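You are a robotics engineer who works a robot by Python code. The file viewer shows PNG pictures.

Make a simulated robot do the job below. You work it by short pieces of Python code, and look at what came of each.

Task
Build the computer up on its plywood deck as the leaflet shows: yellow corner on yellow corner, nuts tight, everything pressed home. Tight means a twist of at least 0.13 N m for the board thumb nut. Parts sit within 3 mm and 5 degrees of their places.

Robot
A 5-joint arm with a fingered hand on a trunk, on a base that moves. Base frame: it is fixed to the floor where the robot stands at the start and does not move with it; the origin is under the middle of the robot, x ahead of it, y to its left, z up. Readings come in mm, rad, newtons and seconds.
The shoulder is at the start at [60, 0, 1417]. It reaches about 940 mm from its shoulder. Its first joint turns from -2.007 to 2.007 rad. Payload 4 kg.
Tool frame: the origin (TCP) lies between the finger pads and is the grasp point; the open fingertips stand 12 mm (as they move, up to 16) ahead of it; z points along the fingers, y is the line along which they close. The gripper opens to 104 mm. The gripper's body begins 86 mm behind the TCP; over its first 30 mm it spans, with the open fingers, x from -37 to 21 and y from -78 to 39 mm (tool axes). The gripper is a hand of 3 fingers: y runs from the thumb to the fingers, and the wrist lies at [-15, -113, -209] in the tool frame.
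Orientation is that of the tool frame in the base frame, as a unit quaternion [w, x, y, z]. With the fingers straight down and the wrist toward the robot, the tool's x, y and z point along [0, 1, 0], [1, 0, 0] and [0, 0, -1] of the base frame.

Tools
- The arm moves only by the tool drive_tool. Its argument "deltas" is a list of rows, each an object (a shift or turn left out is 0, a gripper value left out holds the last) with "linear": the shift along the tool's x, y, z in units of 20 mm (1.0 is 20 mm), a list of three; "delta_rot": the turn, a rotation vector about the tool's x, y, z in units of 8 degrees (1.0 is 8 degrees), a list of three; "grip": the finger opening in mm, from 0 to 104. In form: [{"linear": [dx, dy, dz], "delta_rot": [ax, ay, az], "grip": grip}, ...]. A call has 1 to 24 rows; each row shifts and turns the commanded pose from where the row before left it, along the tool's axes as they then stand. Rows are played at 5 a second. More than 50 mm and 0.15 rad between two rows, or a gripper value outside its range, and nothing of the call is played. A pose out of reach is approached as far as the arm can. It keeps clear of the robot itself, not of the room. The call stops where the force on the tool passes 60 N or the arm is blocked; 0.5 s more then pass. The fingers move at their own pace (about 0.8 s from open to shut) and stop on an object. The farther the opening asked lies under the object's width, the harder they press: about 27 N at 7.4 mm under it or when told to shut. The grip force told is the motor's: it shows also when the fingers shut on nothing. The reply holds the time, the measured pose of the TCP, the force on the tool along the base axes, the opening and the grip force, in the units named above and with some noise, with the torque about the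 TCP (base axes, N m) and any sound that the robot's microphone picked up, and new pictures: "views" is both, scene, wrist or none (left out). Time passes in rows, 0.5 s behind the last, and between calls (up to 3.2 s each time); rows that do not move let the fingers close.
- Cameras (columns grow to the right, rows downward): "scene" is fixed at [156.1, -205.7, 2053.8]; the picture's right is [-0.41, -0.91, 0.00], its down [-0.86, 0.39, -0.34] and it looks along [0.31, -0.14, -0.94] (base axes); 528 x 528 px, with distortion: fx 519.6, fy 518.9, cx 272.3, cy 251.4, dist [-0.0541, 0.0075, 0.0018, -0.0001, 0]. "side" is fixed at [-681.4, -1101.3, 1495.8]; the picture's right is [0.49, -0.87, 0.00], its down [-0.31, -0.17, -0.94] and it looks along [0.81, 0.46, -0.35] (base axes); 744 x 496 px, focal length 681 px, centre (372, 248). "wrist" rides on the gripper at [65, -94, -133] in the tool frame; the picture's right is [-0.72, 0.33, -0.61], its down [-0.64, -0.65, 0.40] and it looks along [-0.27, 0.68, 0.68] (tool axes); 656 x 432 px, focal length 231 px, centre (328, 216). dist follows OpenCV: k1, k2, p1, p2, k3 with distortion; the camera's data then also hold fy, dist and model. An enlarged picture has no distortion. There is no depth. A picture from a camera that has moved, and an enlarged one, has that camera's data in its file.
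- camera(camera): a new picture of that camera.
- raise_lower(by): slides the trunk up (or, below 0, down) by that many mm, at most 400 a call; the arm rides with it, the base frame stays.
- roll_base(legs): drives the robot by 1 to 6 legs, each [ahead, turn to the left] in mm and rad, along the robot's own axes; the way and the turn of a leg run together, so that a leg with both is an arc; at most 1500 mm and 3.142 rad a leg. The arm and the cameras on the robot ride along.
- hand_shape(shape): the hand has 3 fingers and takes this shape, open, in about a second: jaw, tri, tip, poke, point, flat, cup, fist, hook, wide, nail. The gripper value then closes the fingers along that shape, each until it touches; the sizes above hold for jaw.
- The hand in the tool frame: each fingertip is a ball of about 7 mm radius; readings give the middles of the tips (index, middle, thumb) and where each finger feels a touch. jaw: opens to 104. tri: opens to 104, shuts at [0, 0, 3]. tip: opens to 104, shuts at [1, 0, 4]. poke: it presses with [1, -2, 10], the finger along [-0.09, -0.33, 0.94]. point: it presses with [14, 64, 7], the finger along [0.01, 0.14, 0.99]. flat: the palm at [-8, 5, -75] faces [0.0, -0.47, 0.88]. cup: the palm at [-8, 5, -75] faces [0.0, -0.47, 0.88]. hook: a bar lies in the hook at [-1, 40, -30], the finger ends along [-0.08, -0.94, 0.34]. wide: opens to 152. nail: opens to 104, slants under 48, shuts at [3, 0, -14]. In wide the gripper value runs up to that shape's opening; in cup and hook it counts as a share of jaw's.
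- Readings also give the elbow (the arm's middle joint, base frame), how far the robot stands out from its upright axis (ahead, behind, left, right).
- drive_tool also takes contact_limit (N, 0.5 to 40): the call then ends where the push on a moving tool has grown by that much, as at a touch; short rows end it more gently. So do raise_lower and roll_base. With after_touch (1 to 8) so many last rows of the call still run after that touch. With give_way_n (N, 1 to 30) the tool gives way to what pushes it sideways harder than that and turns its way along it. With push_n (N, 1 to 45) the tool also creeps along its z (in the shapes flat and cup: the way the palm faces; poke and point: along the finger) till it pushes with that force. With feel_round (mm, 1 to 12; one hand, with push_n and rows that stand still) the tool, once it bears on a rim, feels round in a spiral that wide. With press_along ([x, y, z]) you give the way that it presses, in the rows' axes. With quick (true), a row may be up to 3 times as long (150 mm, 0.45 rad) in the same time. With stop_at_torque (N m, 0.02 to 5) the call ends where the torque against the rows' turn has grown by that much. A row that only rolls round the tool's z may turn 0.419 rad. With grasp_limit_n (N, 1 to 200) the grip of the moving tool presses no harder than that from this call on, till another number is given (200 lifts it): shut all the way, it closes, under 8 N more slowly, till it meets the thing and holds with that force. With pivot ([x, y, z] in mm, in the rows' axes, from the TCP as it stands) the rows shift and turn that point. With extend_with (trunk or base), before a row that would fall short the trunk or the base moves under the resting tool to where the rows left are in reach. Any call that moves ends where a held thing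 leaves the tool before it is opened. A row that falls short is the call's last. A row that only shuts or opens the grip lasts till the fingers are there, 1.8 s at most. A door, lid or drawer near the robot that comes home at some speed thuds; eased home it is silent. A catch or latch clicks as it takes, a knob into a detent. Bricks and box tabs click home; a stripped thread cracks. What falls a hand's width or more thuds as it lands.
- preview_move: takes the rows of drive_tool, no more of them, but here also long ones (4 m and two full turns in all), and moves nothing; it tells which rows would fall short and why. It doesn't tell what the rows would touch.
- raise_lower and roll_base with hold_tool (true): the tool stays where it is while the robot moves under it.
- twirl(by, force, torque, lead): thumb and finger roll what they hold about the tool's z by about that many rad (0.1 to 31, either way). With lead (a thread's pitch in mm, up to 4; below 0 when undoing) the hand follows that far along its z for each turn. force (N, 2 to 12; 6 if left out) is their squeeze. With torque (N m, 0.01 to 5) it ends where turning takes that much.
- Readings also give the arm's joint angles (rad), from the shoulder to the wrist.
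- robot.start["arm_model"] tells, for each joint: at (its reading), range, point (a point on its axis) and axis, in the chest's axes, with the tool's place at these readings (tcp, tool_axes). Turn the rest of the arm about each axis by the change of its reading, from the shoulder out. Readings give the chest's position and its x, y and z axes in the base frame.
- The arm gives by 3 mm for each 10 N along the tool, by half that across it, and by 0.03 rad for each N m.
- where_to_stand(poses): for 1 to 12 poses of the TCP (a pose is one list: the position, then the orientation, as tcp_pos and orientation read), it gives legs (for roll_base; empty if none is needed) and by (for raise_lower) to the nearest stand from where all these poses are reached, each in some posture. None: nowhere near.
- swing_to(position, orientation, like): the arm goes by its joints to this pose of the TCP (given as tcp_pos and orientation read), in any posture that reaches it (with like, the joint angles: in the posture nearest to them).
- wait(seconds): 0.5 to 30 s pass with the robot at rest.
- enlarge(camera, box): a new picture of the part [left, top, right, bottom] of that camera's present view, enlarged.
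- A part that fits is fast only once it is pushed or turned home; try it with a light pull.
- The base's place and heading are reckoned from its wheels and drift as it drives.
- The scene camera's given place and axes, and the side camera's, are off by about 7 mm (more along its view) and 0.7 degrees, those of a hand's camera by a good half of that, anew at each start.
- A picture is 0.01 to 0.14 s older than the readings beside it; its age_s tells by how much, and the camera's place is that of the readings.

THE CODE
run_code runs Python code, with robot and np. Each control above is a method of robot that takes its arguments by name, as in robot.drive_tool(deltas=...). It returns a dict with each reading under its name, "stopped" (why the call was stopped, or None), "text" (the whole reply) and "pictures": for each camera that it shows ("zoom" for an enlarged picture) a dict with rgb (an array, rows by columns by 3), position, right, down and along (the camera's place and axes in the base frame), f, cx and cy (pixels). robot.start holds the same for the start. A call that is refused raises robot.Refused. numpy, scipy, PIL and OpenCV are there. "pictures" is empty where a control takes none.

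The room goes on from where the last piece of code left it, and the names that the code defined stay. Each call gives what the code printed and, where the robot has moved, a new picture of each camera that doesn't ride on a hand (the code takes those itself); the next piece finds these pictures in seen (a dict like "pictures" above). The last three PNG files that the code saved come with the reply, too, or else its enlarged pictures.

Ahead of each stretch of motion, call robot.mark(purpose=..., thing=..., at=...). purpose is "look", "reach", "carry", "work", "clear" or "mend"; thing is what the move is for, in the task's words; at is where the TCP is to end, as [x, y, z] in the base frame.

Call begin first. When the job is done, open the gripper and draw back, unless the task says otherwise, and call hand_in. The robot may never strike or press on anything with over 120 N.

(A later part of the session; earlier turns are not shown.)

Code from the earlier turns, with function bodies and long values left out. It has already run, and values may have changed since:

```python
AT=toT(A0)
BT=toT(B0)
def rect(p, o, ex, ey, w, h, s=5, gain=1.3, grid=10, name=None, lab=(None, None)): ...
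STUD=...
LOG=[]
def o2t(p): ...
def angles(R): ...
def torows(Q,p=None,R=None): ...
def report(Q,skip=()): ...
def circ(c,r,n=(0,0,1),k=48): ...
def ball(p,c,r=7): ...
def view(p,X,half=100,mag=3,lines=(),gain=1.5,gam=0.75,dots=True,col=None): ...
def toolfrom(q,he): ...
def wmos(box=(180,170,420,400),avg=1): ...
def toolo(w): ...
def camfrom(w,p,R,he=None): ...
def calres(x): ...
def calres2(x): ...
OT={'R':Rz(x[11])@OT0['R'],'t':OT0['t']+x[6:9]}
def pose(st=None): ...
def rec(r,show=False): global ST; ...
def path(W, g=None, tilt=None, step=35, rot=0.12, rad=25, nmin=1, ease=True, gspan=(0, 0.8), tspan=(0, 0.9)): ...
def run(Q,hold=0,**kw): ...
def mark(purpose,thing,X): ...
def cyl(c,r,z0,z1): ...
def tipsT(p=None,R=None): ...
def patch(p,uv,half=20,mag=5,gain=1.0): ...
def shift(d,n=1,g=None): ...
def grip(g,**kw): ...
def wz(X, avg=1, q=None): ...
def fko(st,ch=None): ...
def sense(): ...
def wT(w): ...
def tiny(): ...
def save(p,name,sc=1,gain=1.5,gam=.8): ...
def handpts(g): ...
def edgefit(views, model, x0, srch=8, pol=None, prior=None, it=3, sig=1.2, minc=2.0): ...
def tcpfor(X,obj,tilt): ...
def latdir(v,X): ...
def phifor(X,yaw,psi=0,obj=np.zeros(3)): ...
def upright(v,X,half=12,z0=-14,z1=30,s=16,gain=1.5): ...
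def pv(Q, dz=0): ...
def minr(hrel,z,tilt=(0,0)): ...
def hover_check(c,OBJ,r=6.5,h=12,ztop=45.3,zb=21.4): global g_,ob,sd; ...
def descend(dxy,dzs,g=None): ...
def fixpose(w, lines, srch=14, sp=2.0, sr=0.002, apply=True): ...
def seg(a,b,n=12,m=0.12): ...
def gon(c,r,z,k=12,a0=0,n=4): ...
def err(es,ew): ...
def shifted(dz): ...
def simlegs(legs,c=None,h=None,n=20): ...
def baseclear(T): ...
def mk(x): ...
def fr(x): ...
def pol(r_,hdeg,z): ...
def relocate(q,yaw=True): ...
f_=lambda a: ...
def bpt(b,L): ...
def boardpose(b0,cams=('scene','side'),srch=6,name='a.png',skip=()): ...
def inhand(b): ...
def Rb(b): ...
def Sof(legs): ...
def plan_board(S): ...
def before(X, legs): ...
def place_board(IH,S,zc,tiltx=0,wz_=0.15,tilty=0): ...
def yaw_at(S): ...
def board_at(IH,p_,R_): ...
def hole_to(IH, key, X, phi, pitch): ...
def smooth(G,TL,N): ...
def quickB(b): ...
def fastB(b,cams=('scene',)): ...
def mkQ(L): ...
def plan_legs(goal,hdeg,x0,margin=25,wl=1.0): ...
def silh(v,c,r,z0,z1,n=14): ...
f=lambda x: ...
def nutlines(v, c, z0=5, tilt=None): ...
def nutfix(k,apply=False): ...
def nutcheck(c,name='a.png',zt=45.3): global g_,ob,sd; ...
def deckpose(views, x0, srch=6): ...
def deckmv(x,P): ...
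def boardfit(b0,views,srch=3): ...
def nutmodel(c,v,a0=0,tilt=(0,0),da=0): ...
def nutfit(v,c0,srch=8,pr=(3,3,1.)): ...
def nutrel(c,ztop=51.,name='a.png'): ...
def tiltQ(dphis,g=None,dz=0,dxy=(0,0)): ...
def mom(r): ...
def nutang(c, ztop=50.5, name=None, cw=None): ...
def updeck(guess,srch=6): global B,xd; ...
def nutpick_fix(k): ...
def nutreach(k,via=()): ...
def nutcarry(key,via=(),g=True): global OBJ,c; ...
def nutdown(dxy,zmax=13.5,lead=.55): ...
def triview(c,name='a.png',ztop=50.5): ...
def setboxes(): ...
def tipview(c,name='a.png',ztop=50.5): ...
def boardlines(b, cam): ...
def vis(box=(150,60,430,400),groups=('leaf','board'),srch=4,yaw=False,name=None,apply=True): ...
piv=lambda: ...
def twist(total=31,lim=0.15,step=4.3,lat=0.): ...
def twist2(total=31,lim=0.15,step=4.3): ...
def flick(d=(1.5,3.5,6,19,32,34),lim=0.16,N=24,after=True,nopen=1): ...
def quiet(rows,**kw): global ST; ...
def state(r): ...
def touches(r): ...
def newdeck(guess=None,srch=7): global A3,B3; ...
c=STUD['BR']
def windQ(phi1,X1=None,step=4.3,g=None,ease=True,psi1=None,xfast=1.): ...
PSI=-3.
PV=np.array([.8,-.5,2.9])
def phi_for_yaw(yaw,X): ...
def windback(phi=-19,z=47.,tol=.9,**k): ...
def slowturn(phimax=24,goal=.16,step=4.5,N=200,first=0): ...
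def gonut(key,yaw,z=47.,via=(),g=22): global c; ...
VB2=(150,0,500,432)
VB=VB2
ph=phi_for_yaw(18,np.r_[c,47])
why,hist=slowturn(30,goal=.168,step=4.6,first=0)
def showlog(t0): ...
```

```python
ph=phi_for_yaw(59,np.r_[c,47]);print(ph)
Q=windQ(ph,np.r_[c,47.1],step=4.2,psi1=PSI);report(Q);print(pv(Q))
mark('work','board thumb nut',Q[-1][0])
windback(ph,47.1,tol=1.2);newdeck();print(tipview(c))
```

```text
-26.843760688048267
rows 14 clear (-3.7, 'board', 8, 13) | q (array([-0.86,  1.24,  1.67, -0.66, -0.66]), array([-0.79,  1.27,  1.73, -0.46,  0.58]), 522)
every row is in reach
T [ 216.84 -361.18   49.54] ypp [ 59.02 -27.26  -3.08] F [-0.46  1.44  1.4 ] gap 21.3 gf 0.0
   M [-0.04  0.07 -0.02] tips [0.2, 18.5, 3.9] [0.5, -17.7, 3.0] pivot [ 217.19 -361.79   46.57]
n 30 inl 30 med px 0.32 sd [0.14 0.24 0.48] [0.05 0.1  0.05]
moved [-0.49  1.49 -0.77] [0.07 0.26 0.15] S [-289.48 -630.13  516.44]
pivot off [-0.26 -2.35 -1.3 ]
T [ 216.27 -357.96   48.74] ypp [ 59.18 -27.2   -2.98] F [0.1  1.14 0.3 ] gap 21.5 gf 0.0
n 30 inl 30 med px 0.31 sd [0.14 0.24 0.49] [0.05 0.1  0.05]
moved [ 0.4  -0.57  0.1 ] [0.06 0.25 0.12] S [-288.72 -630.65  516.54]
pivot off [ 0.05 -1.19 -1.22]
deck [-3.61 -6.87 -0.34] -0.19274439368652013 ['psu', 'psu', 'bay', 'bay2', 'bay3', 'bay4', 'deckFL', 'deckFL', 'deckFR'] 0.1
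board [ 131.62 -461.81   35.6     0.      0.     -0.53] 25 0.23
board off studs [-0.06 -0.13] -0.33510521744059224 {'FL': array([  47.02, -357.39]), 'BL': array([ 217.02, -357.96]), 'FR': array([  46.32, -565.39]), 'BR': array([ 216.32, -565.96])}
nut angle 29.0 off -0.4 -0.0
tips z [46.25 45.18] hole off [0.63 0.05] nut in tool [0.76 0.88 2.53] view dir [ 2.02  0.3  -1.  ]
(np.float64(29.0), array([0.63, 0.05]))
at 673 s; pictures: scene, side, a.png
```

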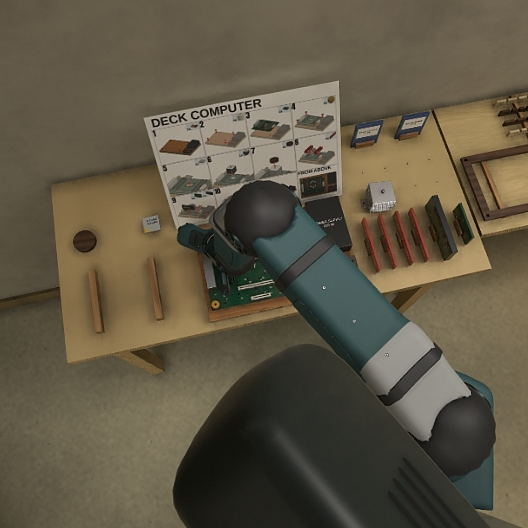

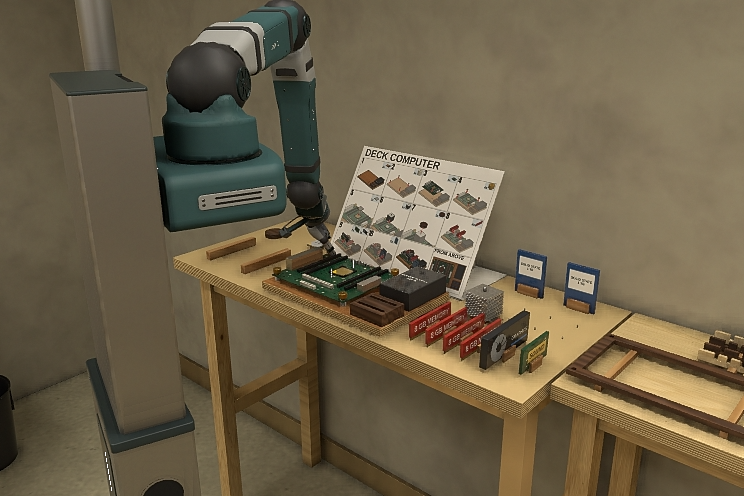

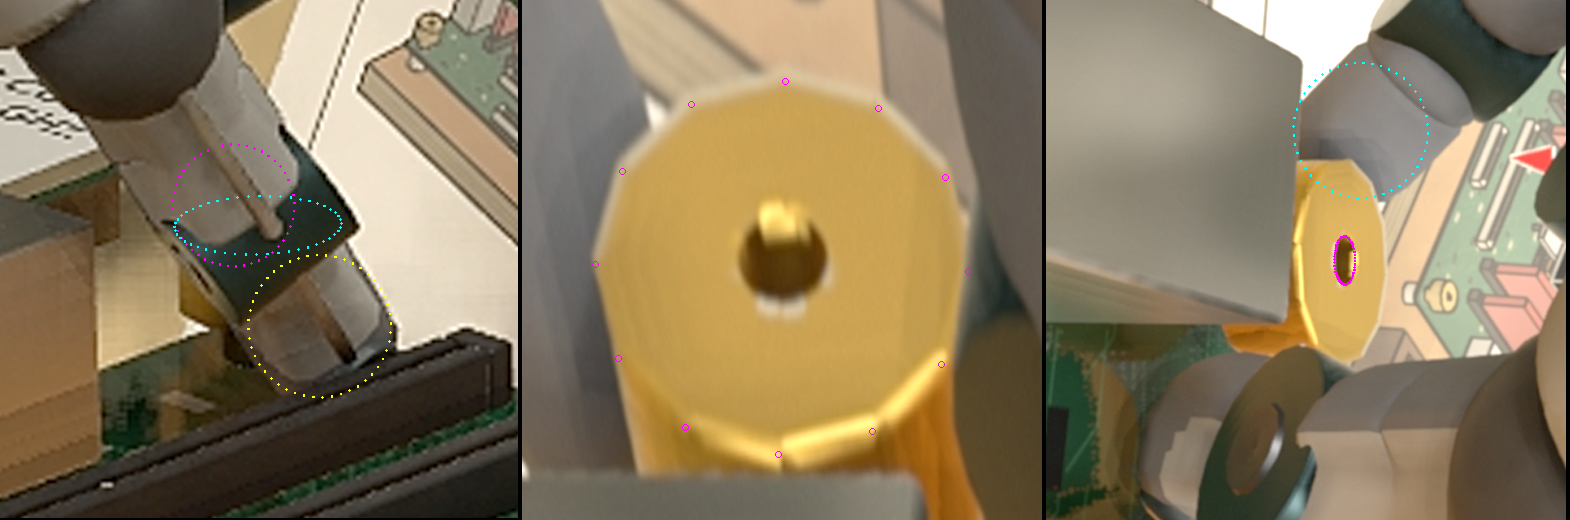

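```python
X=np.r_[c,47.]
run(shift((X-piv())*[.7,.7,.7],1),hold=1);q=vis(VB2);print('pivot off',piv()-X)
def slowturn(phimax=24,goal=.16,step=4.5,N=200,first=0,ft=2.6):
    r=quiet([{'grip':0.}],grasp_limit_n=N);hist=[];tx0=[]
    while True:
        mz,fl,l,tx=state(r);hist.append(mz);T_=touches(r)
        if r['stopped'] or T_ is None or T_[0] is None or T_[2] is None: why='lost';break
        ph=np.degrees(angles(pose()[1])[1]);print('      touch',T_[0],T_[2])
        if fl>6.5 or fl<-3.6 and len(hist)>2 or fl<-5.5 or not -4.6<r['fingertips'][2][0]<3.5: why='drift';break
        if len(hist)>3 and np.mean(hist[-2:])>=goal: why='tight';break
        if len(hist)>3 and max(hist)>.1 and mz<max(hist)-.085: why='slipped';break
        if ph>phimax-1.5: why='range';break
        n=4 if len(hist)<=first else 2;d=min(step*n/2,phimax-ph)
        r=quiet(torows(tiltQ(d*np.arange(1,n+1)/n,dxy=np.clip(.18*(fl-(ft if len(hist)>1 else .5)),-.7,.5)*l[:2])))
    r=quiet([{'grip':22.}]);state(r);sense();print(why);return why,hist
if np.linalg.norm((piv()-X)[:2])<.9:
    why,hist=slowturn(0,goal=.165,step=4.8,first=1);print(np.round(hist,3))
    q=vis(VB2)
print(tipview(c))
```

```text
T [ 217.22 -358.13   48.21] ypp [ 59.09 -27.13  -3.02] F [0.17 0.74 0.  ] gap 21.5 gf 0.1
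n 30 inl 30 med px 0.3 sd [0.13 0.23 0.48] [0.05 0.1  0.05]
moved [-0.54  0.49  0.7 ] [0.1  0.21 0.31] S [-289.46 -630.45  516.45]
pivot off [ 0.06 -0.29 -1.05]
t 674.5 yaw/phi [ 59.3 -27.1] Mz -0.01 Mc -0.02 F lat/along/z [-0.1 -0.4 -0.1] idx [1.0, 8.2, 4.7] thb [-1.5, -10.6, 3.1] gf 27.3 
      touch [0.9, 8.2, 3.5] [-1.0, -9.7, 3.0]
t 675.8 yaw/phi [ 49.1 -17.5] Mz 0.031 Mc -0.0 F lat/along/z [3.7 0.3 0.3] idx [2.1, 6.9, 3.4] thb [-3.9, -10.9, 2.9] gf 27.3 
      touch [1.9, 6.8, 3.6] [-3.3, -9.4, 2.9]
t 676.6 yaw/phi [ 43.6 -12.8] Mz 0.041 Mc -0.02 F lat/along/z [ 2.9 -0.1 -0.1] idx [2.1, 6.9, 3.4] thb [-3.9, -9.9, 2.9] gf 27.0 
      touch [2.2, 7.3, 4.2] [-4.0, -9.2, 3.8]
t 677.5 yaw/phi [37.3 -7.8] Mz 0.089 Mc 0.01 F lat/along/z [-0.3 -1.4 -0.7] idx [2.1, 6.9, 3.4] thb [-5.5, -9.4, 2.9] gf 26.6 
      touch [1.4, 6.8, 3.9] [-5.0, -9.4, 2.7]
t 678.9 yaw/phi [37.5 -8. ] Mz 0.02 Mc 0.01 F lat/along/z [0.2 0.  0.5] idx [1.5, 18.7, 3.6] thb [0.5, -18.4, 3.2] gf 0.1 
drift
[-0.01  0.03  0.04  0.09]
n 23 inl 22 med px 0.46 sd [0.32 0.42 0.44] [0.07 0.11 0.09]
moved [ 0.83 -0.35  0.62] [0.25 0.14 0.27] S [-288.38 -630.7   517.07]
nut angle 28.0 off -0.0 -0.2
tips z [46.64 45.03] hole off [ 0.53 -0.3 ] nut in tool [-0.33 -1.15  3.04] view dir [ 1.18 -0.07 -1.  ]
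(np.float64(28.0), array([ 0.53, -0.3 ]))
at 679 s; pictures: scene, side, a.png
```

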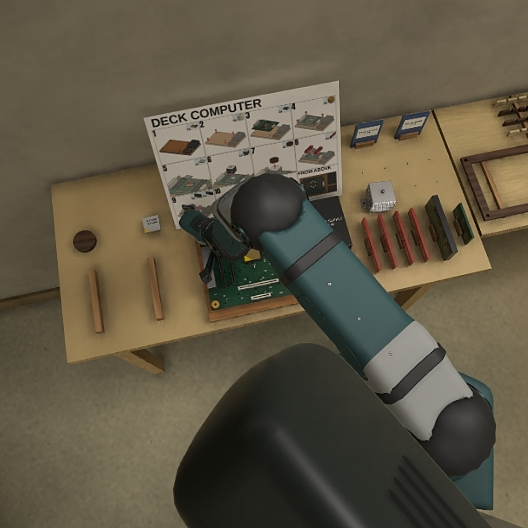

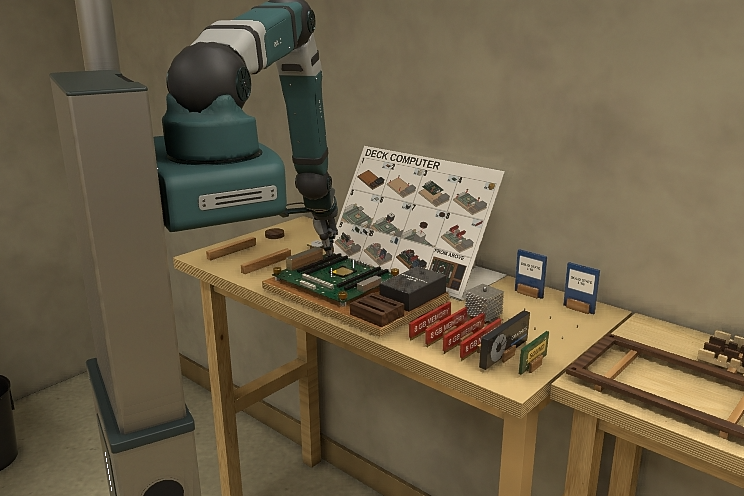

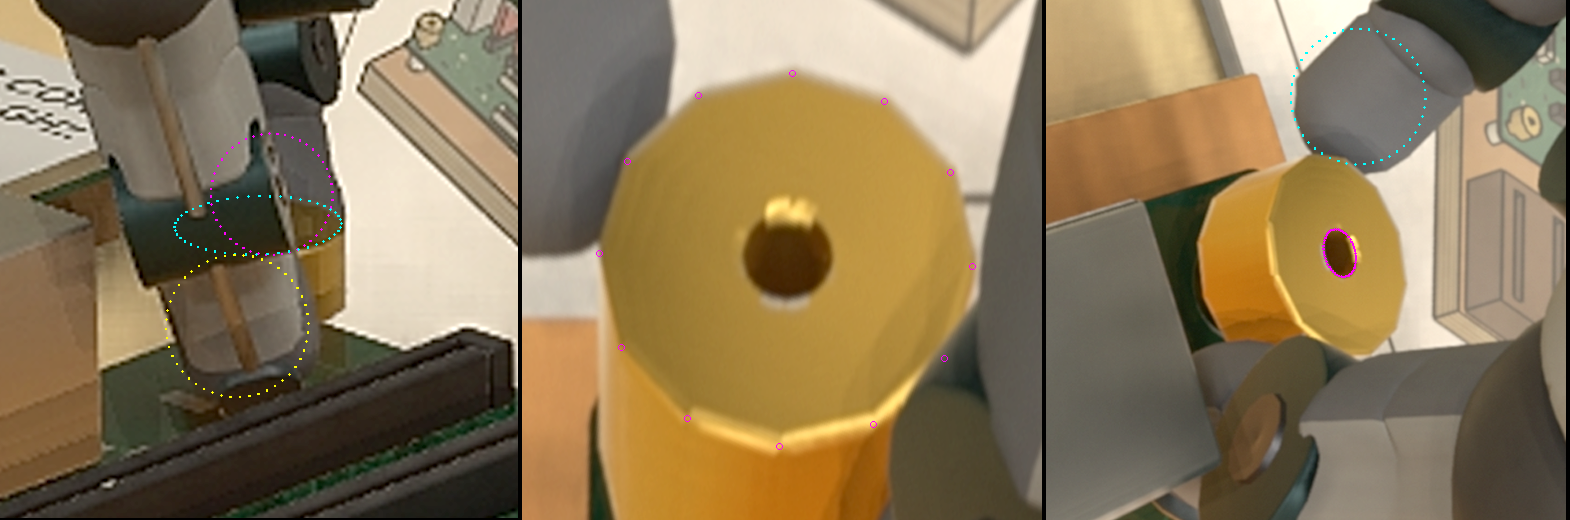

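```python
prev=0
for r in LOG:
    if r['time_s']>380:
      if r['grip_force']>20 and (prev<15 or r['time_s']>655) :
        p_,R_=fko(r);p_=o2t(p_);R_=OT['R']@R_
        F=OT['R']@np.array(r['force']);M=OT['R']@np.array(r['moment']);y=np.r_[R_[:2,1],0];y/=np.linalg.norm(y);l=np.array([-y[1],y[0],0]);t=np.array(r['fingertips'])
        M=M-np.cross(R_@PV,F)/1000;T_=touches(r)
        print(r['time_s'],r['shape'],(p_+R_@PV).round(1),np.degrees(angles(R_)).round(1),'Mz',M[2].round(3),np.round([F@l,F@y,F[2]],1),'d',round(t[0,1]-t[2,1],1),'gap',r['finger_gap'],t[0],t[2],T_[0] if T_ else None,T_[2] if T_ else None)
      prev=r['grip_force']
```

```text
546.0 tri [  49.3 -564.9   50.1] [ 24.5 -10.9  -0.2] Mz -0.001 [-2.8  1.6 -0.1] d 23.8 gap 12.5 [ 8.6 11.1  4. ] [ -0.8 -12.7   2.2] [6.3, 8.1, 3.9] [-0.2, -7.6, 2.1]
563.1 tip [  42.1 -549.8   46.8] [ 36.  -17.5  -0.2] Mz -0.029 [3.  1.6 0.8] d 26.4 gap 13.8 [ 1.5 12.4  4. ] [  0.1 -14.    2.8] [0.1, 9.0, 4.2] [-0.8, -10.1, 1.8]
579.1 tip [  50.6 -564.9   48.1] [ 38.  -21.3   0.1] Mz 0.05 [-0.6 -0.1 -0.5] d 24.9 gap 17.9 [ 2.2 11.   2.6] [  0.3 -13.9   2.3] [0.8, 8.7, 2.5] [1.1, -9.0, 1.4]
591.1 tip [  50.5 -565.5   48.7] [18.2 -6.6 -0. ] Mz -0.101 [-2.  -0.3 -0.2] d 26.9 gap 11.2 [ 0.1 13.   3.4] [  1.5 -13.9   3.5] [1.4, 9.3, 3.5] [1.1, -8.5, 3.2]
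598.0 tip [  50.8 -566.5   48.5] [18.4 -6.8  0.4] Mz -0.044 [-5.9 -1.  -0.4] d 27.8 gap 16.8 [ 0.7 12.9  2. ] [ -0.9 -14.9   1.3] [1.3, 10.5, 2.5] [0.8, -9.7, 2.5]
605.3 tip [  50.4 -565.    48.7] [-10.3  12.9   0.2] Mz 0.074 [0.4 2.4 0.2] d 25.0 gap 11.8 [ 0.7 11.2  4.2] [ -1.3 -13.8   1.6] [0.9, 9.1, 4.1] [0.8, -9.2, 1.5]
616.7 tip [ 220.7 -563.    48.3] [17.4 -8.1  0.1] Mz 0.02 [-1.   1.  -0.1] d 25.3 gap 11.3 [ 1.2 11.8  3.7] [ -1.  -13.5   1.8] [0.6, 8.3, 4.0] [-0.1, -9.1, 2.6]
628.1 tip [ 221.  -563.1   48.6] [ 33.6 -21.   -0.3] Mz 0.039 [-1.1  1.1 -0.2] d 26.3 gap 13.7 [ 0.5 12.1  3.1] [ -0.5 -14.2   1.8] [0.1, 8.0, 2.4] [0.4, -10.5, 2.5]
641.4 tip [ 216.4 -565.2   48.1] [ 43.4 -32.6  -2.5] Mz -0.011 [-1.9  0.2  0.6] d 24.8 gap 10.5 [ 1.4 10.9  3.8] [ -1.8 -13.9   2.9] [1.0, 8.5, 3.6] [-0.1, -9.9, 2.5]
648.5 tip [ 217.  -565.1   48.6] [ 35.  -23.8  -3.1] Mz 0.04 [-0.7 -0.3  0.8] d 25.3 gap 10.9 [ 0.4 11.3  3.9] [ -0.9 -14.    1.4] [-0.6, 8.3, 4.1] [0.1, -10.2, 2.6]
657.2 tip [ 217.3 -358.    47.9] [ 50.2 -18.3  -2.7] Mz -0.03 [-1.7 -1.3  0.9] d 24.9 gap 11.1 [ 0.5 12.2  3.7] [ -0.8 -12.7   2.8] [0.6, 8.9, 3.8] [0.4, -9.0, 3.1]
658.7 tip [ 217.1 -357.5   48.3] [38.8 -9.  -2.9] Mz 0.109 [ 0.3 -2.2 -0.5] d 25.5 gap 10.7 [ 2.5 12.2  4.5] [ -3.1 -13.3   3.1] [0.0, 9.4, 3.8] [-1.0, -8.9, 3.3]
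659.9 tip [ 217.1 -357.8   48.1] [26.5  0.3 -2.7] Mz 0.129 [-1.2 -0.6 -1.8] d 25.5 gap 10.7 [ 2.5 12.2  4.5] [ -3.1 -13.3   3.1] [-0.3, 8.4, 2.8] [-1.1, -9.0, 3.1]
660.7 tip [ 217.3 -358.6   47.6] [20.6  4.6 -2.9] Mz 0.108 [-2.  -1.1 -0.2] d 26.4 gap 10.7 [ 2.5 12.2  4.5] [ -1.6 -14.2   2.7] [0.3, 8.9, 2.5] [0.2, -9.2, 3.4]
661.4 tip [ 217.6 -358.4   48.5] [14.7  9.2 -3. ] Mz 0.149 [-4.5  0.1  0.1] d 26.2 gap 11.0 [ 2.5 12.2  4.5] [  1.3 -14.    3.7] [0.9, 9.0, 2.5] [2.5, -9.5, 2.7]
664.8 tip [ 216.9 -357.8   48.2] [17.8  6.8 -2.8] Mz -0.011 [-1.  -0.8  0.5] d 25.9 gap 12.6 [ 0.6 12.8  4.6] [ -1.  -13.1   2.2] [1.3, 9.3, 3.3] [-1.0, -8.1, 2.5]
665.5 tip [ 216.4 -358.3   47.6] [12.2 11.1 -2.8] Mz -0.001 [ 1.2 -0.8 -0.2] d 25.2 gap 10.9 [ 1.6 12.1  4.1] [ -1.6 -13.1   1.8] [1.3, 8.7, 3.8] [-0.7, -8.5, 3.2]
666.3 tip [ 217.7 -358.3   48.4] [ 6.6 15.9 -3. ] Mz 0.078 [ 2.  -1.9 -0.2] d 25.6 gap 10.8 [ 1.6 12.1  4.1] [ -2.7 -13.5   1.9] [1.1, 8.9, 3.2] [-0.9, -9.0, 3.3]
667.0 tip [ 216.4 -357.8   48.1] [ 1.7 20.4 -2.9] Mz 0.129 [ 2.1 -0.8  0.3] d 26.7 gap 10.9 [ 2.2 14.   4. ] [ -2.5 -12.7   2.1] [0.9, 10.4, 3.8] [-0.9, -8.5, 2.7]
667.7 tip [ 216.5 -357.6   48.1] [-3.1 25.2 -2.8] Mz 0.03 [ 2.3 -0.2  0.1] d 22.1 gap 10.2 [ 1.5 11.4  3.2] [ -3.9 -10.7   1.5] [0.9, 8.7, 2.9] [-2.8, -7.8, 1.9]
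674.5 tip [ 216.6 -356.6   45.9] [ 59.3 -27.1  -3.1] Mz -0.01 [-0.1 -0.4 -0.1] d 18.8 gap 4.7 [1.  8.2 4.7] [ -1.5 -10.6   3.1] [0.9, 8.2, 3.5] [-1.0, -9.7, 3.0]
675.8 tip [ 217.1 -356.6   45.9] [ 49.1 -17.5  -3.5] Mz 0.031 [3.7 0.3 0.3] d 17.8 gap 1.6 [2.1 6.9 3.4] [ -3.9 -10.9   2.9] [1.9, 6.8, 3.6] [-3.3, -9.4, 2.9]
676.6 tip [ 216.7 -356.3   45.6] [ 43.6 -12.8  -3.6] Mz 0.041 [ 2.9 -0.1 -0.1] d 16.8 gap 1.2 [2.1 6.9 3.4] [-3.9 -9.9  2.9] [2.2, 7.3, 4.2] [-4.0, -9.2, 3.8]
677.5 tip [ 216.7 -356.5   45.6] [37.3 -7.8 -3.4] Mz 0.089 [-0.3 -1.4 -0.7] d 16.3 gap 1.2 [2.1 6.9 3.4] [-5.5 -9.4  2.9] [1.4, 6.8, 3.9] [-5.0, -9.4, 2.7]
at 679 s; pictures: none, as the robot has not moved
```

```python
ph=phi_for_yaw(58,np.r_[c,47]);print(ph,piv())
windback(ph,47.7,tol=1.2);print(tipview(c))
```

```text
-25.92990202116713 [ 217.31 -356.95   46.32]
T [ 216.65 -357.38   50.59] ypp [ 58.1  -25.91  -2.91] F [-0.22  0.67 -0.1 ] gap 22.7 gf 0.1
   M [0.03 0.02 0.01] tips [0.3, 18.0, 3.8] [0.5, -18.4, 3.2] pivot [ 216.94 -357.96   47.61]
n 29 inl 29 med px 0.34 sd [0.13 0.25 0.5 ] [0.05 0.11 0.05]
moved [ 0.02 -0.34 -0.54] [0.12 0.15 0.26] S [-288.15 -630.98  516.53]
pivot off [-0.01 -0.36 -0.63]
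nut angle 28.0 off -0.6 -0.4
tips z [47.42 46.02] hole off [ 0.45 -0.23] nut in tool [ 0.85 -0.19  3.75] view dir [ 1.9   0.25 -1.  ]
(np.float64(28.0), array([ 0.45, -0.23]))
at 681 s; pictures: scene, side, a.png
```

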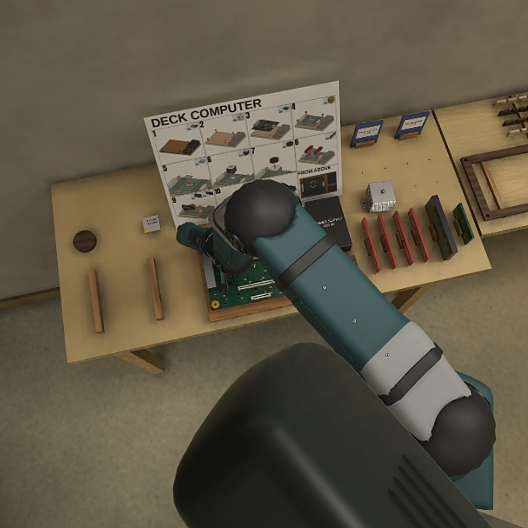

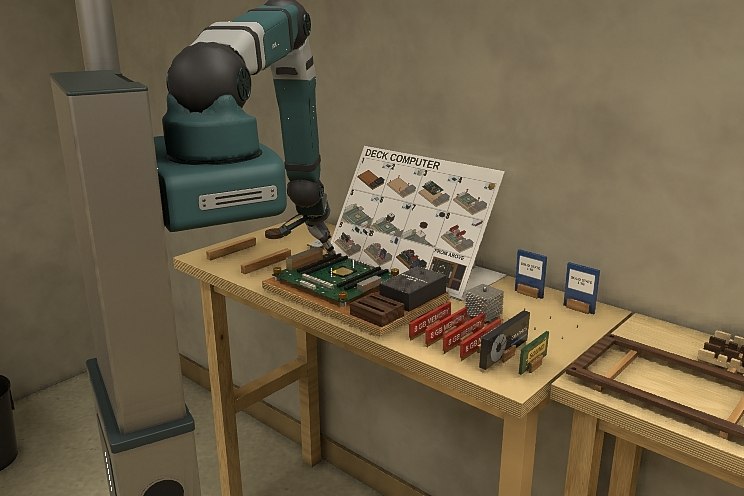

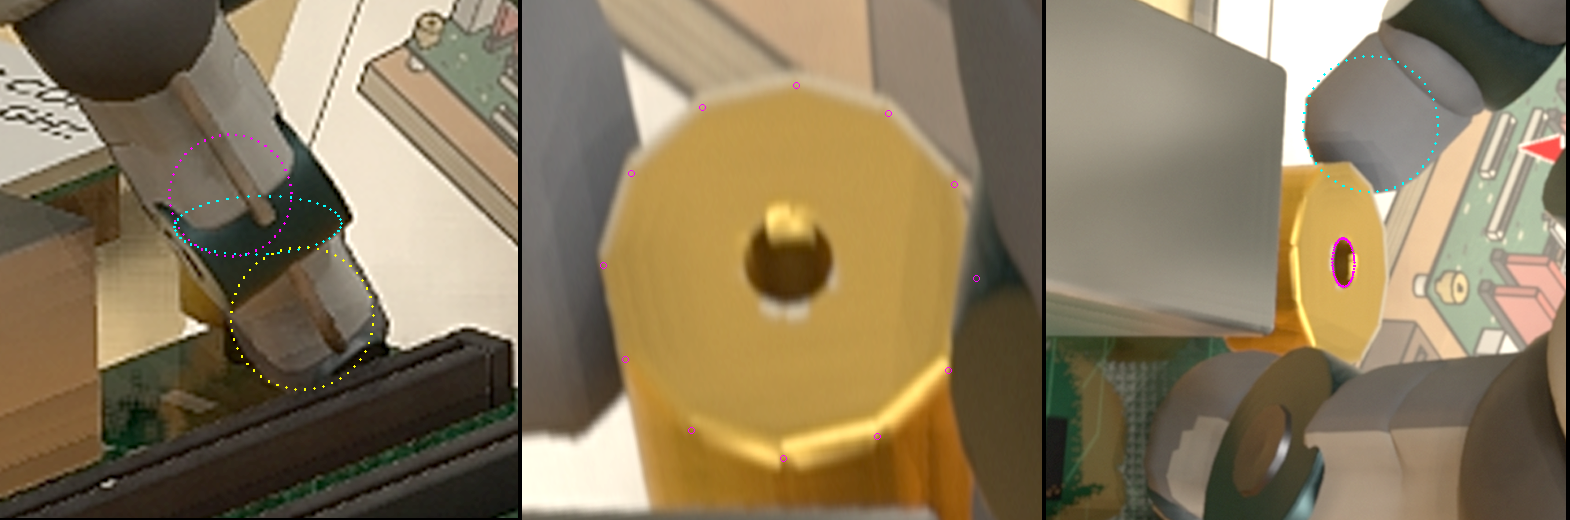

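```python
def slowturn(phimax=24,goal=.16,step=4.5,N=200,first=0,ft=2.6):
    r=quiet([{'grip':0.}],grasp_limit_n=N);hist=[];tx0=[]
    while True:
        mz,fl,l,tx=state(r);hist.append(mz);T_=touches(r)
        if r['stopped'] or T_ is None or T_[0] is None or T_[2] is None: why='lost';break
        if r['fingertips'][0][1]-r['fingertips'][2][1]<21: why='sunk';break
        ph=np.degrees(angles(pose()[1])[1]);print('      touch',T_[0],T_[2],piv())
        if fl>6.5 or fl<-3.6 and len(hist)>2 or fl<-5.5 or not -4.6<r['fingertips'][2][0]<3.5: why='drift';break
        if len(hist)>3 and np.mean(hist[-2:])>=goal: why='tight';break
        if len(hist)>3 and max(hist)>.1 and mz<max(hist)-.085: why='slipped';break
        if ph>phimax-1.5: why='range';break
        n=4 if len(hist)<=first else 2;d=min(step*n/2,phimax-ph)
        r=quiet(torows(tiltQ(d*np.arange(1,n+1)/n,dxy=np.clip(.18*(fl-(ft if len(hist)>1 else .5)),-.7,.5)*l[:2])))
    r=quiet([{'grip':22.}]);state(r);sense();print(why);return why,hist
why,hist=slowturn(2,goal=.165,step=4.8,first=1,ft=2.);print(np.round(hist,3))
q=vis(VB2)
print(tipview(c))
```

```text
t 681.5 yaw/phi [ 58.  -25.8] Mz 0.05 Mc 0.04 F lat/along/z [-0.6  0.  -0.3] idx [0.3, 12.4, 3.1] thb [-1.0, -14.3, 1.9] gf 27.2 
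      touch [0.0, 7.1, 3.0] [0.3, -10.5, 2.1] [ 217.5  -357.91   47.84]
t 682.8 yaw/phi [ 47.8 -16.3] Mz 0.07 Mc 0.0 F lat/along/z [-0.7  1.4  0.6] idx [0.3, 12.4, 3.1] thb [-2.7, -14.2, 1.7] gf 27.3 
      touch [-0.5, 7.6, 4.1] [-1.0, -9.4, 2.5] [ 216.05 -357.72   46.89]
t 683.6 yaw/phi [ 42.2 -11.7] Mz 0.131 Mc 0.01 F lat/along/z [ 0.9  1.6 -0.5] idx [2.4, 12.3, 3.4] thb [-2.7, -14.2, 1.7] gf 26.6 
      touch [0.8, 8.7, 3.3] [-0.9, -9.8, 2.0] [ 217.26 -356.97   47.73]
t 684.5 yaw/phi [35.8 -6.8] Mz 0.161 Mc -0.02 F lat/along/z [1.3 1.2 0.5] idx [2.4, 12.3, 3.4] thb [-2.4, -13.3, 2.2] gf 27.1 
      touch [-0.2, 7.9, 2.6] [0.5, -9.9, 1.9] [ 217.69 -358.3    47.57]
t 685.3 yaw/phi [29.5 -2. ] Mz 0.159 Mc -0.02 F lat/along/z [-0.6 -1.1  0.6] idx [0.7, 12.2, 2.4] thb [-0.8, -14.4, 2.9] gf 26.7 
      touch [0.3, 9.6, 2.6] [0.1, -9.4, 2.8] [ 217.73 -358.47   47.5 ]
t 686.0 yaw/phi [24.2  1.9] Mz 0.179 Mc -0.01 F lat/along/z [-1.3 -0.7  0.1] idx [0.4, 11.6, 3.9] thb [-0.2, -14.0, 2.6] gf 27.2 
      touch [0.1, 9.2, 4.0] [1.2, -10.0, 3.0] [ 217.89 -358.53   48.25]
t 687.3 yaw/phi [24.1  2. ] Mz -0.001 Mc -0.0 F lat/along/z [-0.5 -0.5  0.4] idx [1.4, 17.7, 4.1] thb [0.4, -19.0, 2.9] gf 0.1 
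tight
[0.05 0.07 0.13 0.16 0.16 0.18]
n 26 inl 26 med px 0.41 sd [0.19 0.28 0.33] [0.03 0.08 0.06]
moved [-0.12  0.16 -0.71] [0.2  0.23 0.14] S [-287.61 -629.65  516.51]
nut angle 1.0 off 0.2 -0.0
tips z [46.68 45.9 ] hole off [ 0.55 -0.13] nut in tool [ 1.47 -0.86  3.5 ] view dir [ 0.93 -0.13 -1.  ]
(np.float64(1.0), array([ 0.55, -0.13]))
at 687 s; pictures: scene, side, a.png
```

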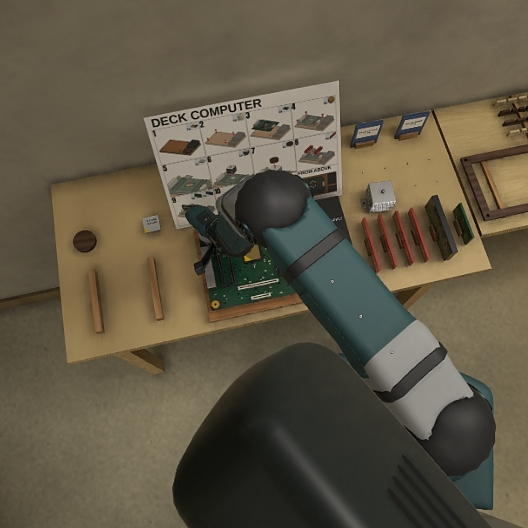

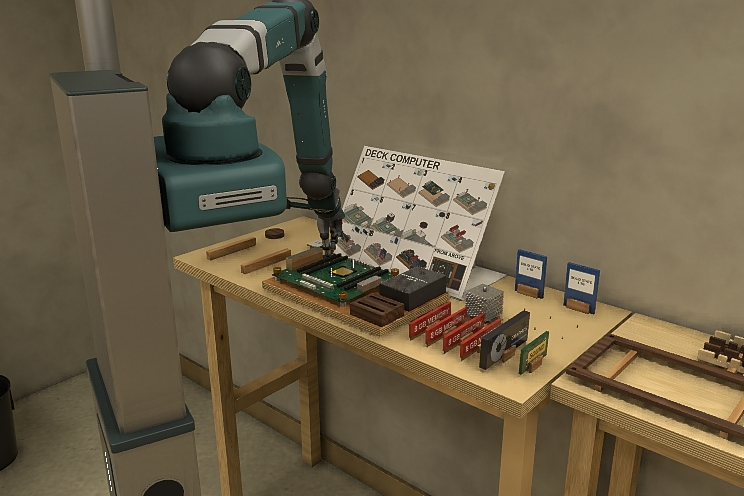

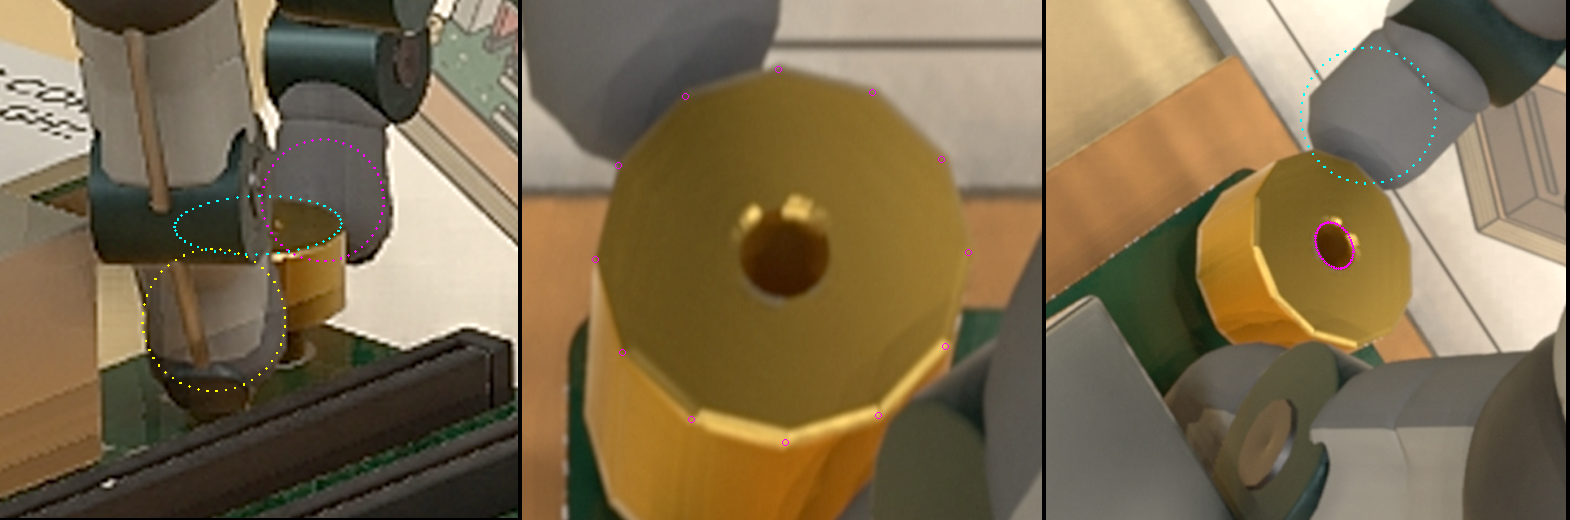

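```python
def gonut(key,yaw,z=47.3,via=(),up=36):
    global c
    c=STUD[key];X=np.r_[c,z];ph=phi_for_yaw(yaw,X);t_=(np.radians(ph),np.radians(PSI));G=tcpfor(X,PV,t_);p0,R0=pose();print('phi',ph)
    mark('reach','board thumb nut',G)
    Q=path([p0+[0,0,up]]+list(via)+[G+[0,0,up],G+[0,0,18]],g=None,tilt=t_,step=36,rot=.135,rad=20,tspan=(.15,.85));report(Q[1:]);print(pv(Q))
    run(Q,hold=1);q=vis(VB);print('pivot off',piv()-X)
    return X
X=gonut('FL',56,up=42);print(tipview(c))
```

```text
phi -14.230935201964295
rows 8 clear (10.6, 'io', 1, 7) | q (array([-1.03,  1.06,  1.81, -0.9 , -0.38]), array([-0.82,  1.14,  2.19, -0.48,  0.04]), 489)
every row is in reach
T [  47.46 -358.14   67.13] ypp [ 55.93 -14.14  -3.04] F [ 0.25 -0.26  0.7 ] gap 23.1 gf 0.2
n 49 inl 49 med px 0.4 sd [0.21 0.18 0.42] [0.05 0.05 0.02]
moved [0.01 0.14 1.24] [0.06 0.2  0.23] S [-287.94 -630.47  516.65]
pivot off [ 0.2  -0.86 18.04]
nut angle 27.0 off -0.0 -0.0
tips z [65.82 64.45] hole off [ 0. -0.] nut in tool [ 6.08 -0.91 21.21] view dir [ 1.13  0.23 -1.  ]
(np.float64(27.0), array([ 0., -0.]))
at 690 s; pictures: scene, side, a.png
```

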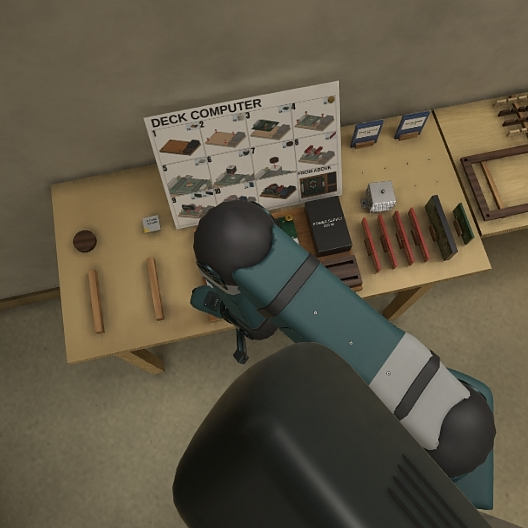

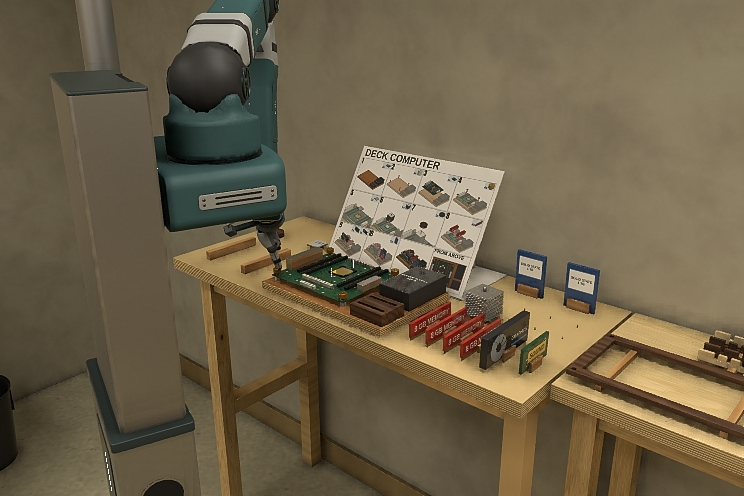

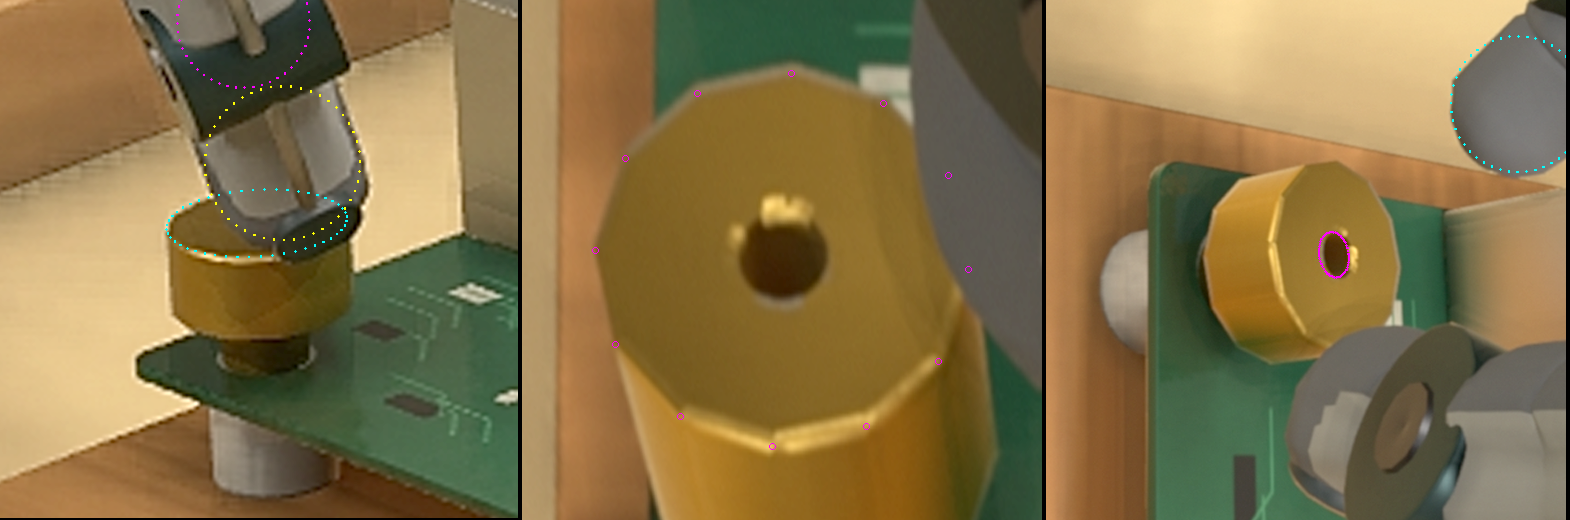

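```python
X=np.r_[c,47.0];ph=phi_for_yaw(57.3,X);p0=piv()
Q=[windQ(ph,np.r_[X[:2]+[0,.2],z],psi1=PSI)[-1] for z in (57,50,47.)]
run(Q,hold=1);q=vis(VB2);print('pivot off',piv()-X);print(tipview(c))
```

```text
T [  46.92 -357.1    50.53] ypp [ 57.5  -15.26  -2.87] F [-0.39 -0.07 -0.2 ] gap 23.1 gf 0.1
n 39 inl 38 med px 0.42 sd [0.3  0.18 0.47] [0.06 0.06 0.02]
moved [ 0.13 -0.05 -0.35] [0.08 0.2  0.2 ] S [-287.56 -630.41  516.3 ]
pivot off [-0.17 -0.05  0.15]
nut angle 28.0 off -0.2 -0.2
tips z [47.61 46.33] hole off [0.53 0.03] nut in tool [ 0.51 -0.1   3.89] view dir [ 1.37  0.29 -1.  ]
(np.float64(28.0), array([0.53, 0.03]))
at 691 s; pictures: scene, side, a.png
```

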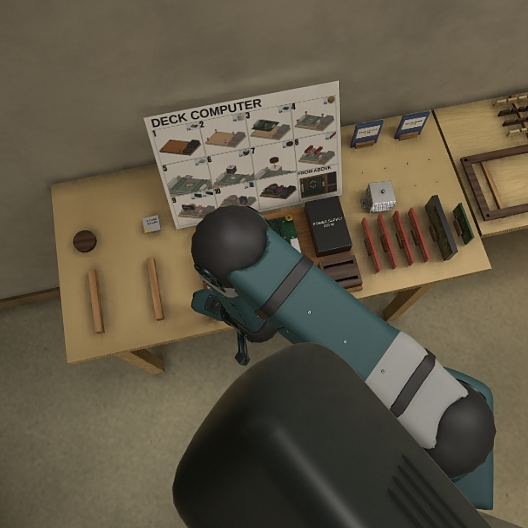

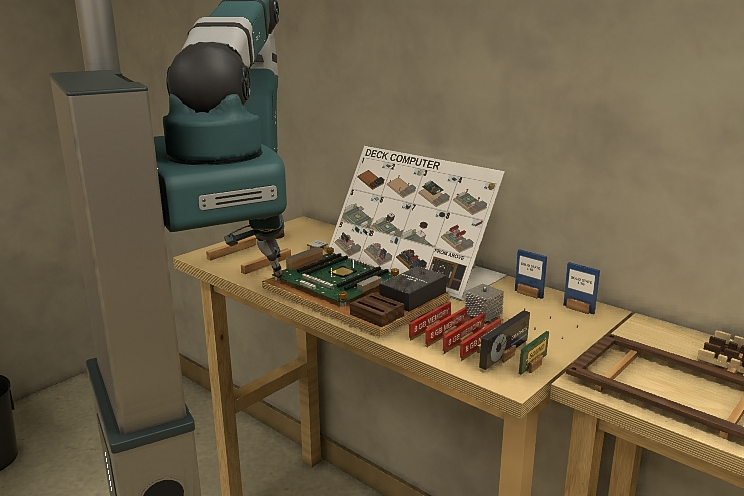

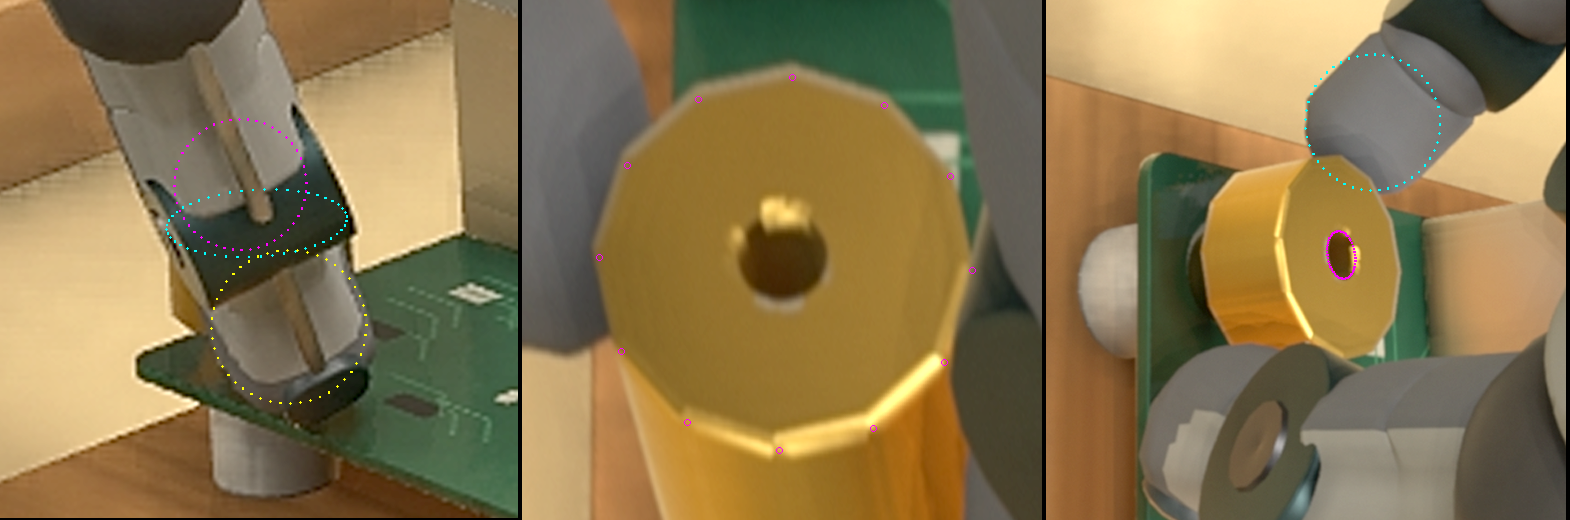

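```python
mark('work','board thumb nut',pose()[0])
why,hist=slowturn(17,goal=.162,step=4.8,first=1,ft=1.5);print(np.round(hist,3))
q=vis(VB2)
print(tipview(c))
```

```text
t 691.9 yaw/phi [ 57.5 -15.3] Mz -0.02 Mc -0.01 F lat/along/z [-0.3 -0.7 -0.1] idx [1.6, 11.5, 3.0] thb [0.0, -14.3, 1.7] gf 27.0 
      touch [1.4, 8.9, 3.1] [-0.1, -8.9, 1.8] [  47.01 -357.36   46.5 ]
t 693.2 yaw/phi [45.2 -5.7] Mz 0.121 Mc -0.0 F lat/along/z [ 2.6  0.3 -0.2] idx [1.5, 12.5, 3.6] thb [-3.2, -14.2, 1.6] gf 27.1 
      touch [0.0, 7.3, 2.9] [-0.5, -9.7, 1.5] [  46.49 -356.41   46.33]
t 694.0 yaw/phi [38.5 -0.8] Mz 0.169 Mc -0.04 F lat/along/z [-0.4 -1.   0.3] idx [1.6, 11.2, 3.7] thb [-3.2, -14.2, 1.6] gf 27.1 
      touch [-0.1, 7.9, 3.0] [-0.4, -9.9, 2.3] [  47.06 -355.25   46.75]
t 694.8 yaw/phi [32.1  3.9] Mz 0.17 Mc -0.01 F lat/along/z [-2.4  0.8  0.7] idx [0.7, 11.5, 4.4] thb [-1.6, -14.2, 1.9] gf 27.0 
      touch [0.1, 7.6, 3.3] [-0.5, -9.5, 1.3] [  45.8  -356.2    45.99]
t 696.1 yaw/phi [31.8  4. ] Mz 0.01 Mc 0.01 F lat/along/z [0.1 0.4 0.1] idx [1.2, 17.5, 4.2] thb [-1.3, -18.5, 3.2] gf 0.0 
tight
[-0.02  0.12  0.17  0.17]
n 14 inl 14 med px 0.36 sd [0.13 0.22 0.4 ] [0.06 0.06 0.04]
moved [-0.19  0.19 -0.01] [0.13 0.08 0.2 ] S [-287.88 -630.26  516.3 ]
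nut angle 13.0 off 0.2 -0.2
tips z [46.52 45.51] hole off [0.23 0.04] nut in tool [-0.15 -0.88  3.39] view dir [ 0.91  0.01 -1.  ]
(np.float64(13.0), array([0.23, 0.04]))
at 696 s; pictures: scene, side, a.png
```

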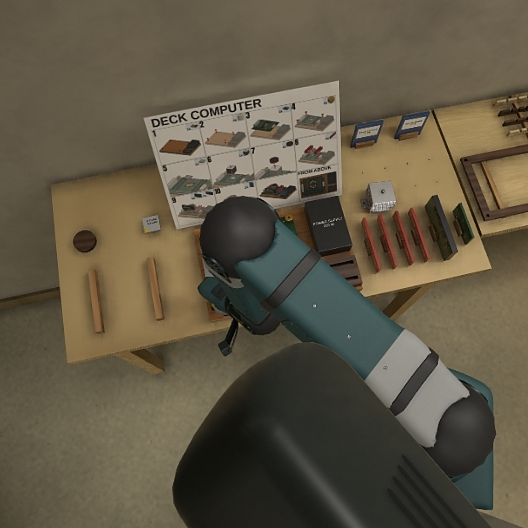

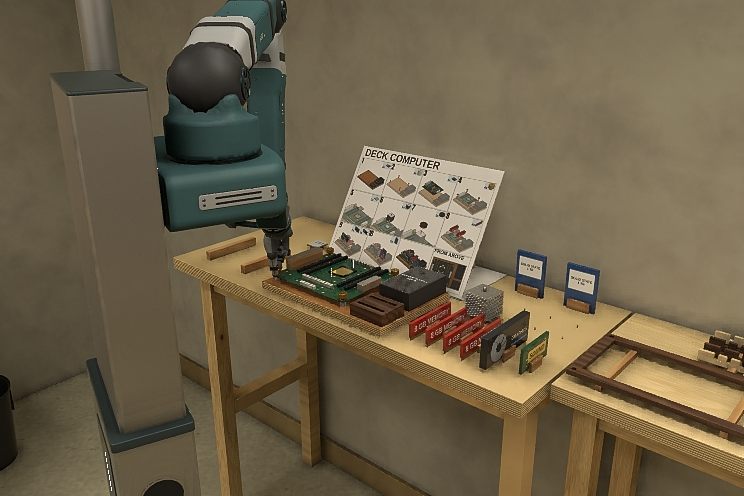

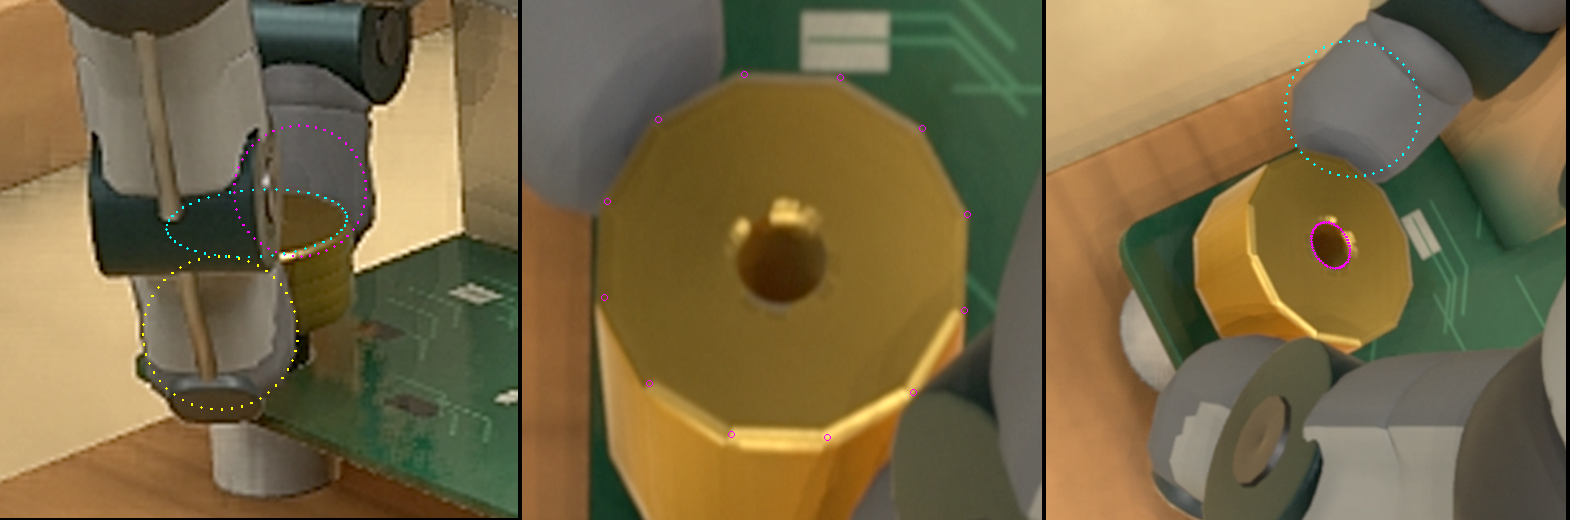

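```python
a=np.array([262,0,4.]);b=np.array([413,0,265.]);e=(b-a)/np.linalg.norm(b-a);Lh=np.linalg.norm(b-a)
im=rect(AT,b+[0,-296,0]-e*100,(0,-1,0),-e,421,Lh-100,s=4.6,grid=0,gain=1.15);im.save('a.png');print(im.size)
im=rect(BT,b+[0,-296,0]-e*100,(0,-1,0),-e,421,Lh-100,s=4.6,grid=0,gain=1.15);im.save('b.png')
print(AT['rgb'].shape,BT['rgb'].shape)
```

```text
(1936, 927)
(1741, 2680, 3) (1769, 3538, 3)
at 696 s; pictures: a.png, b.png
```

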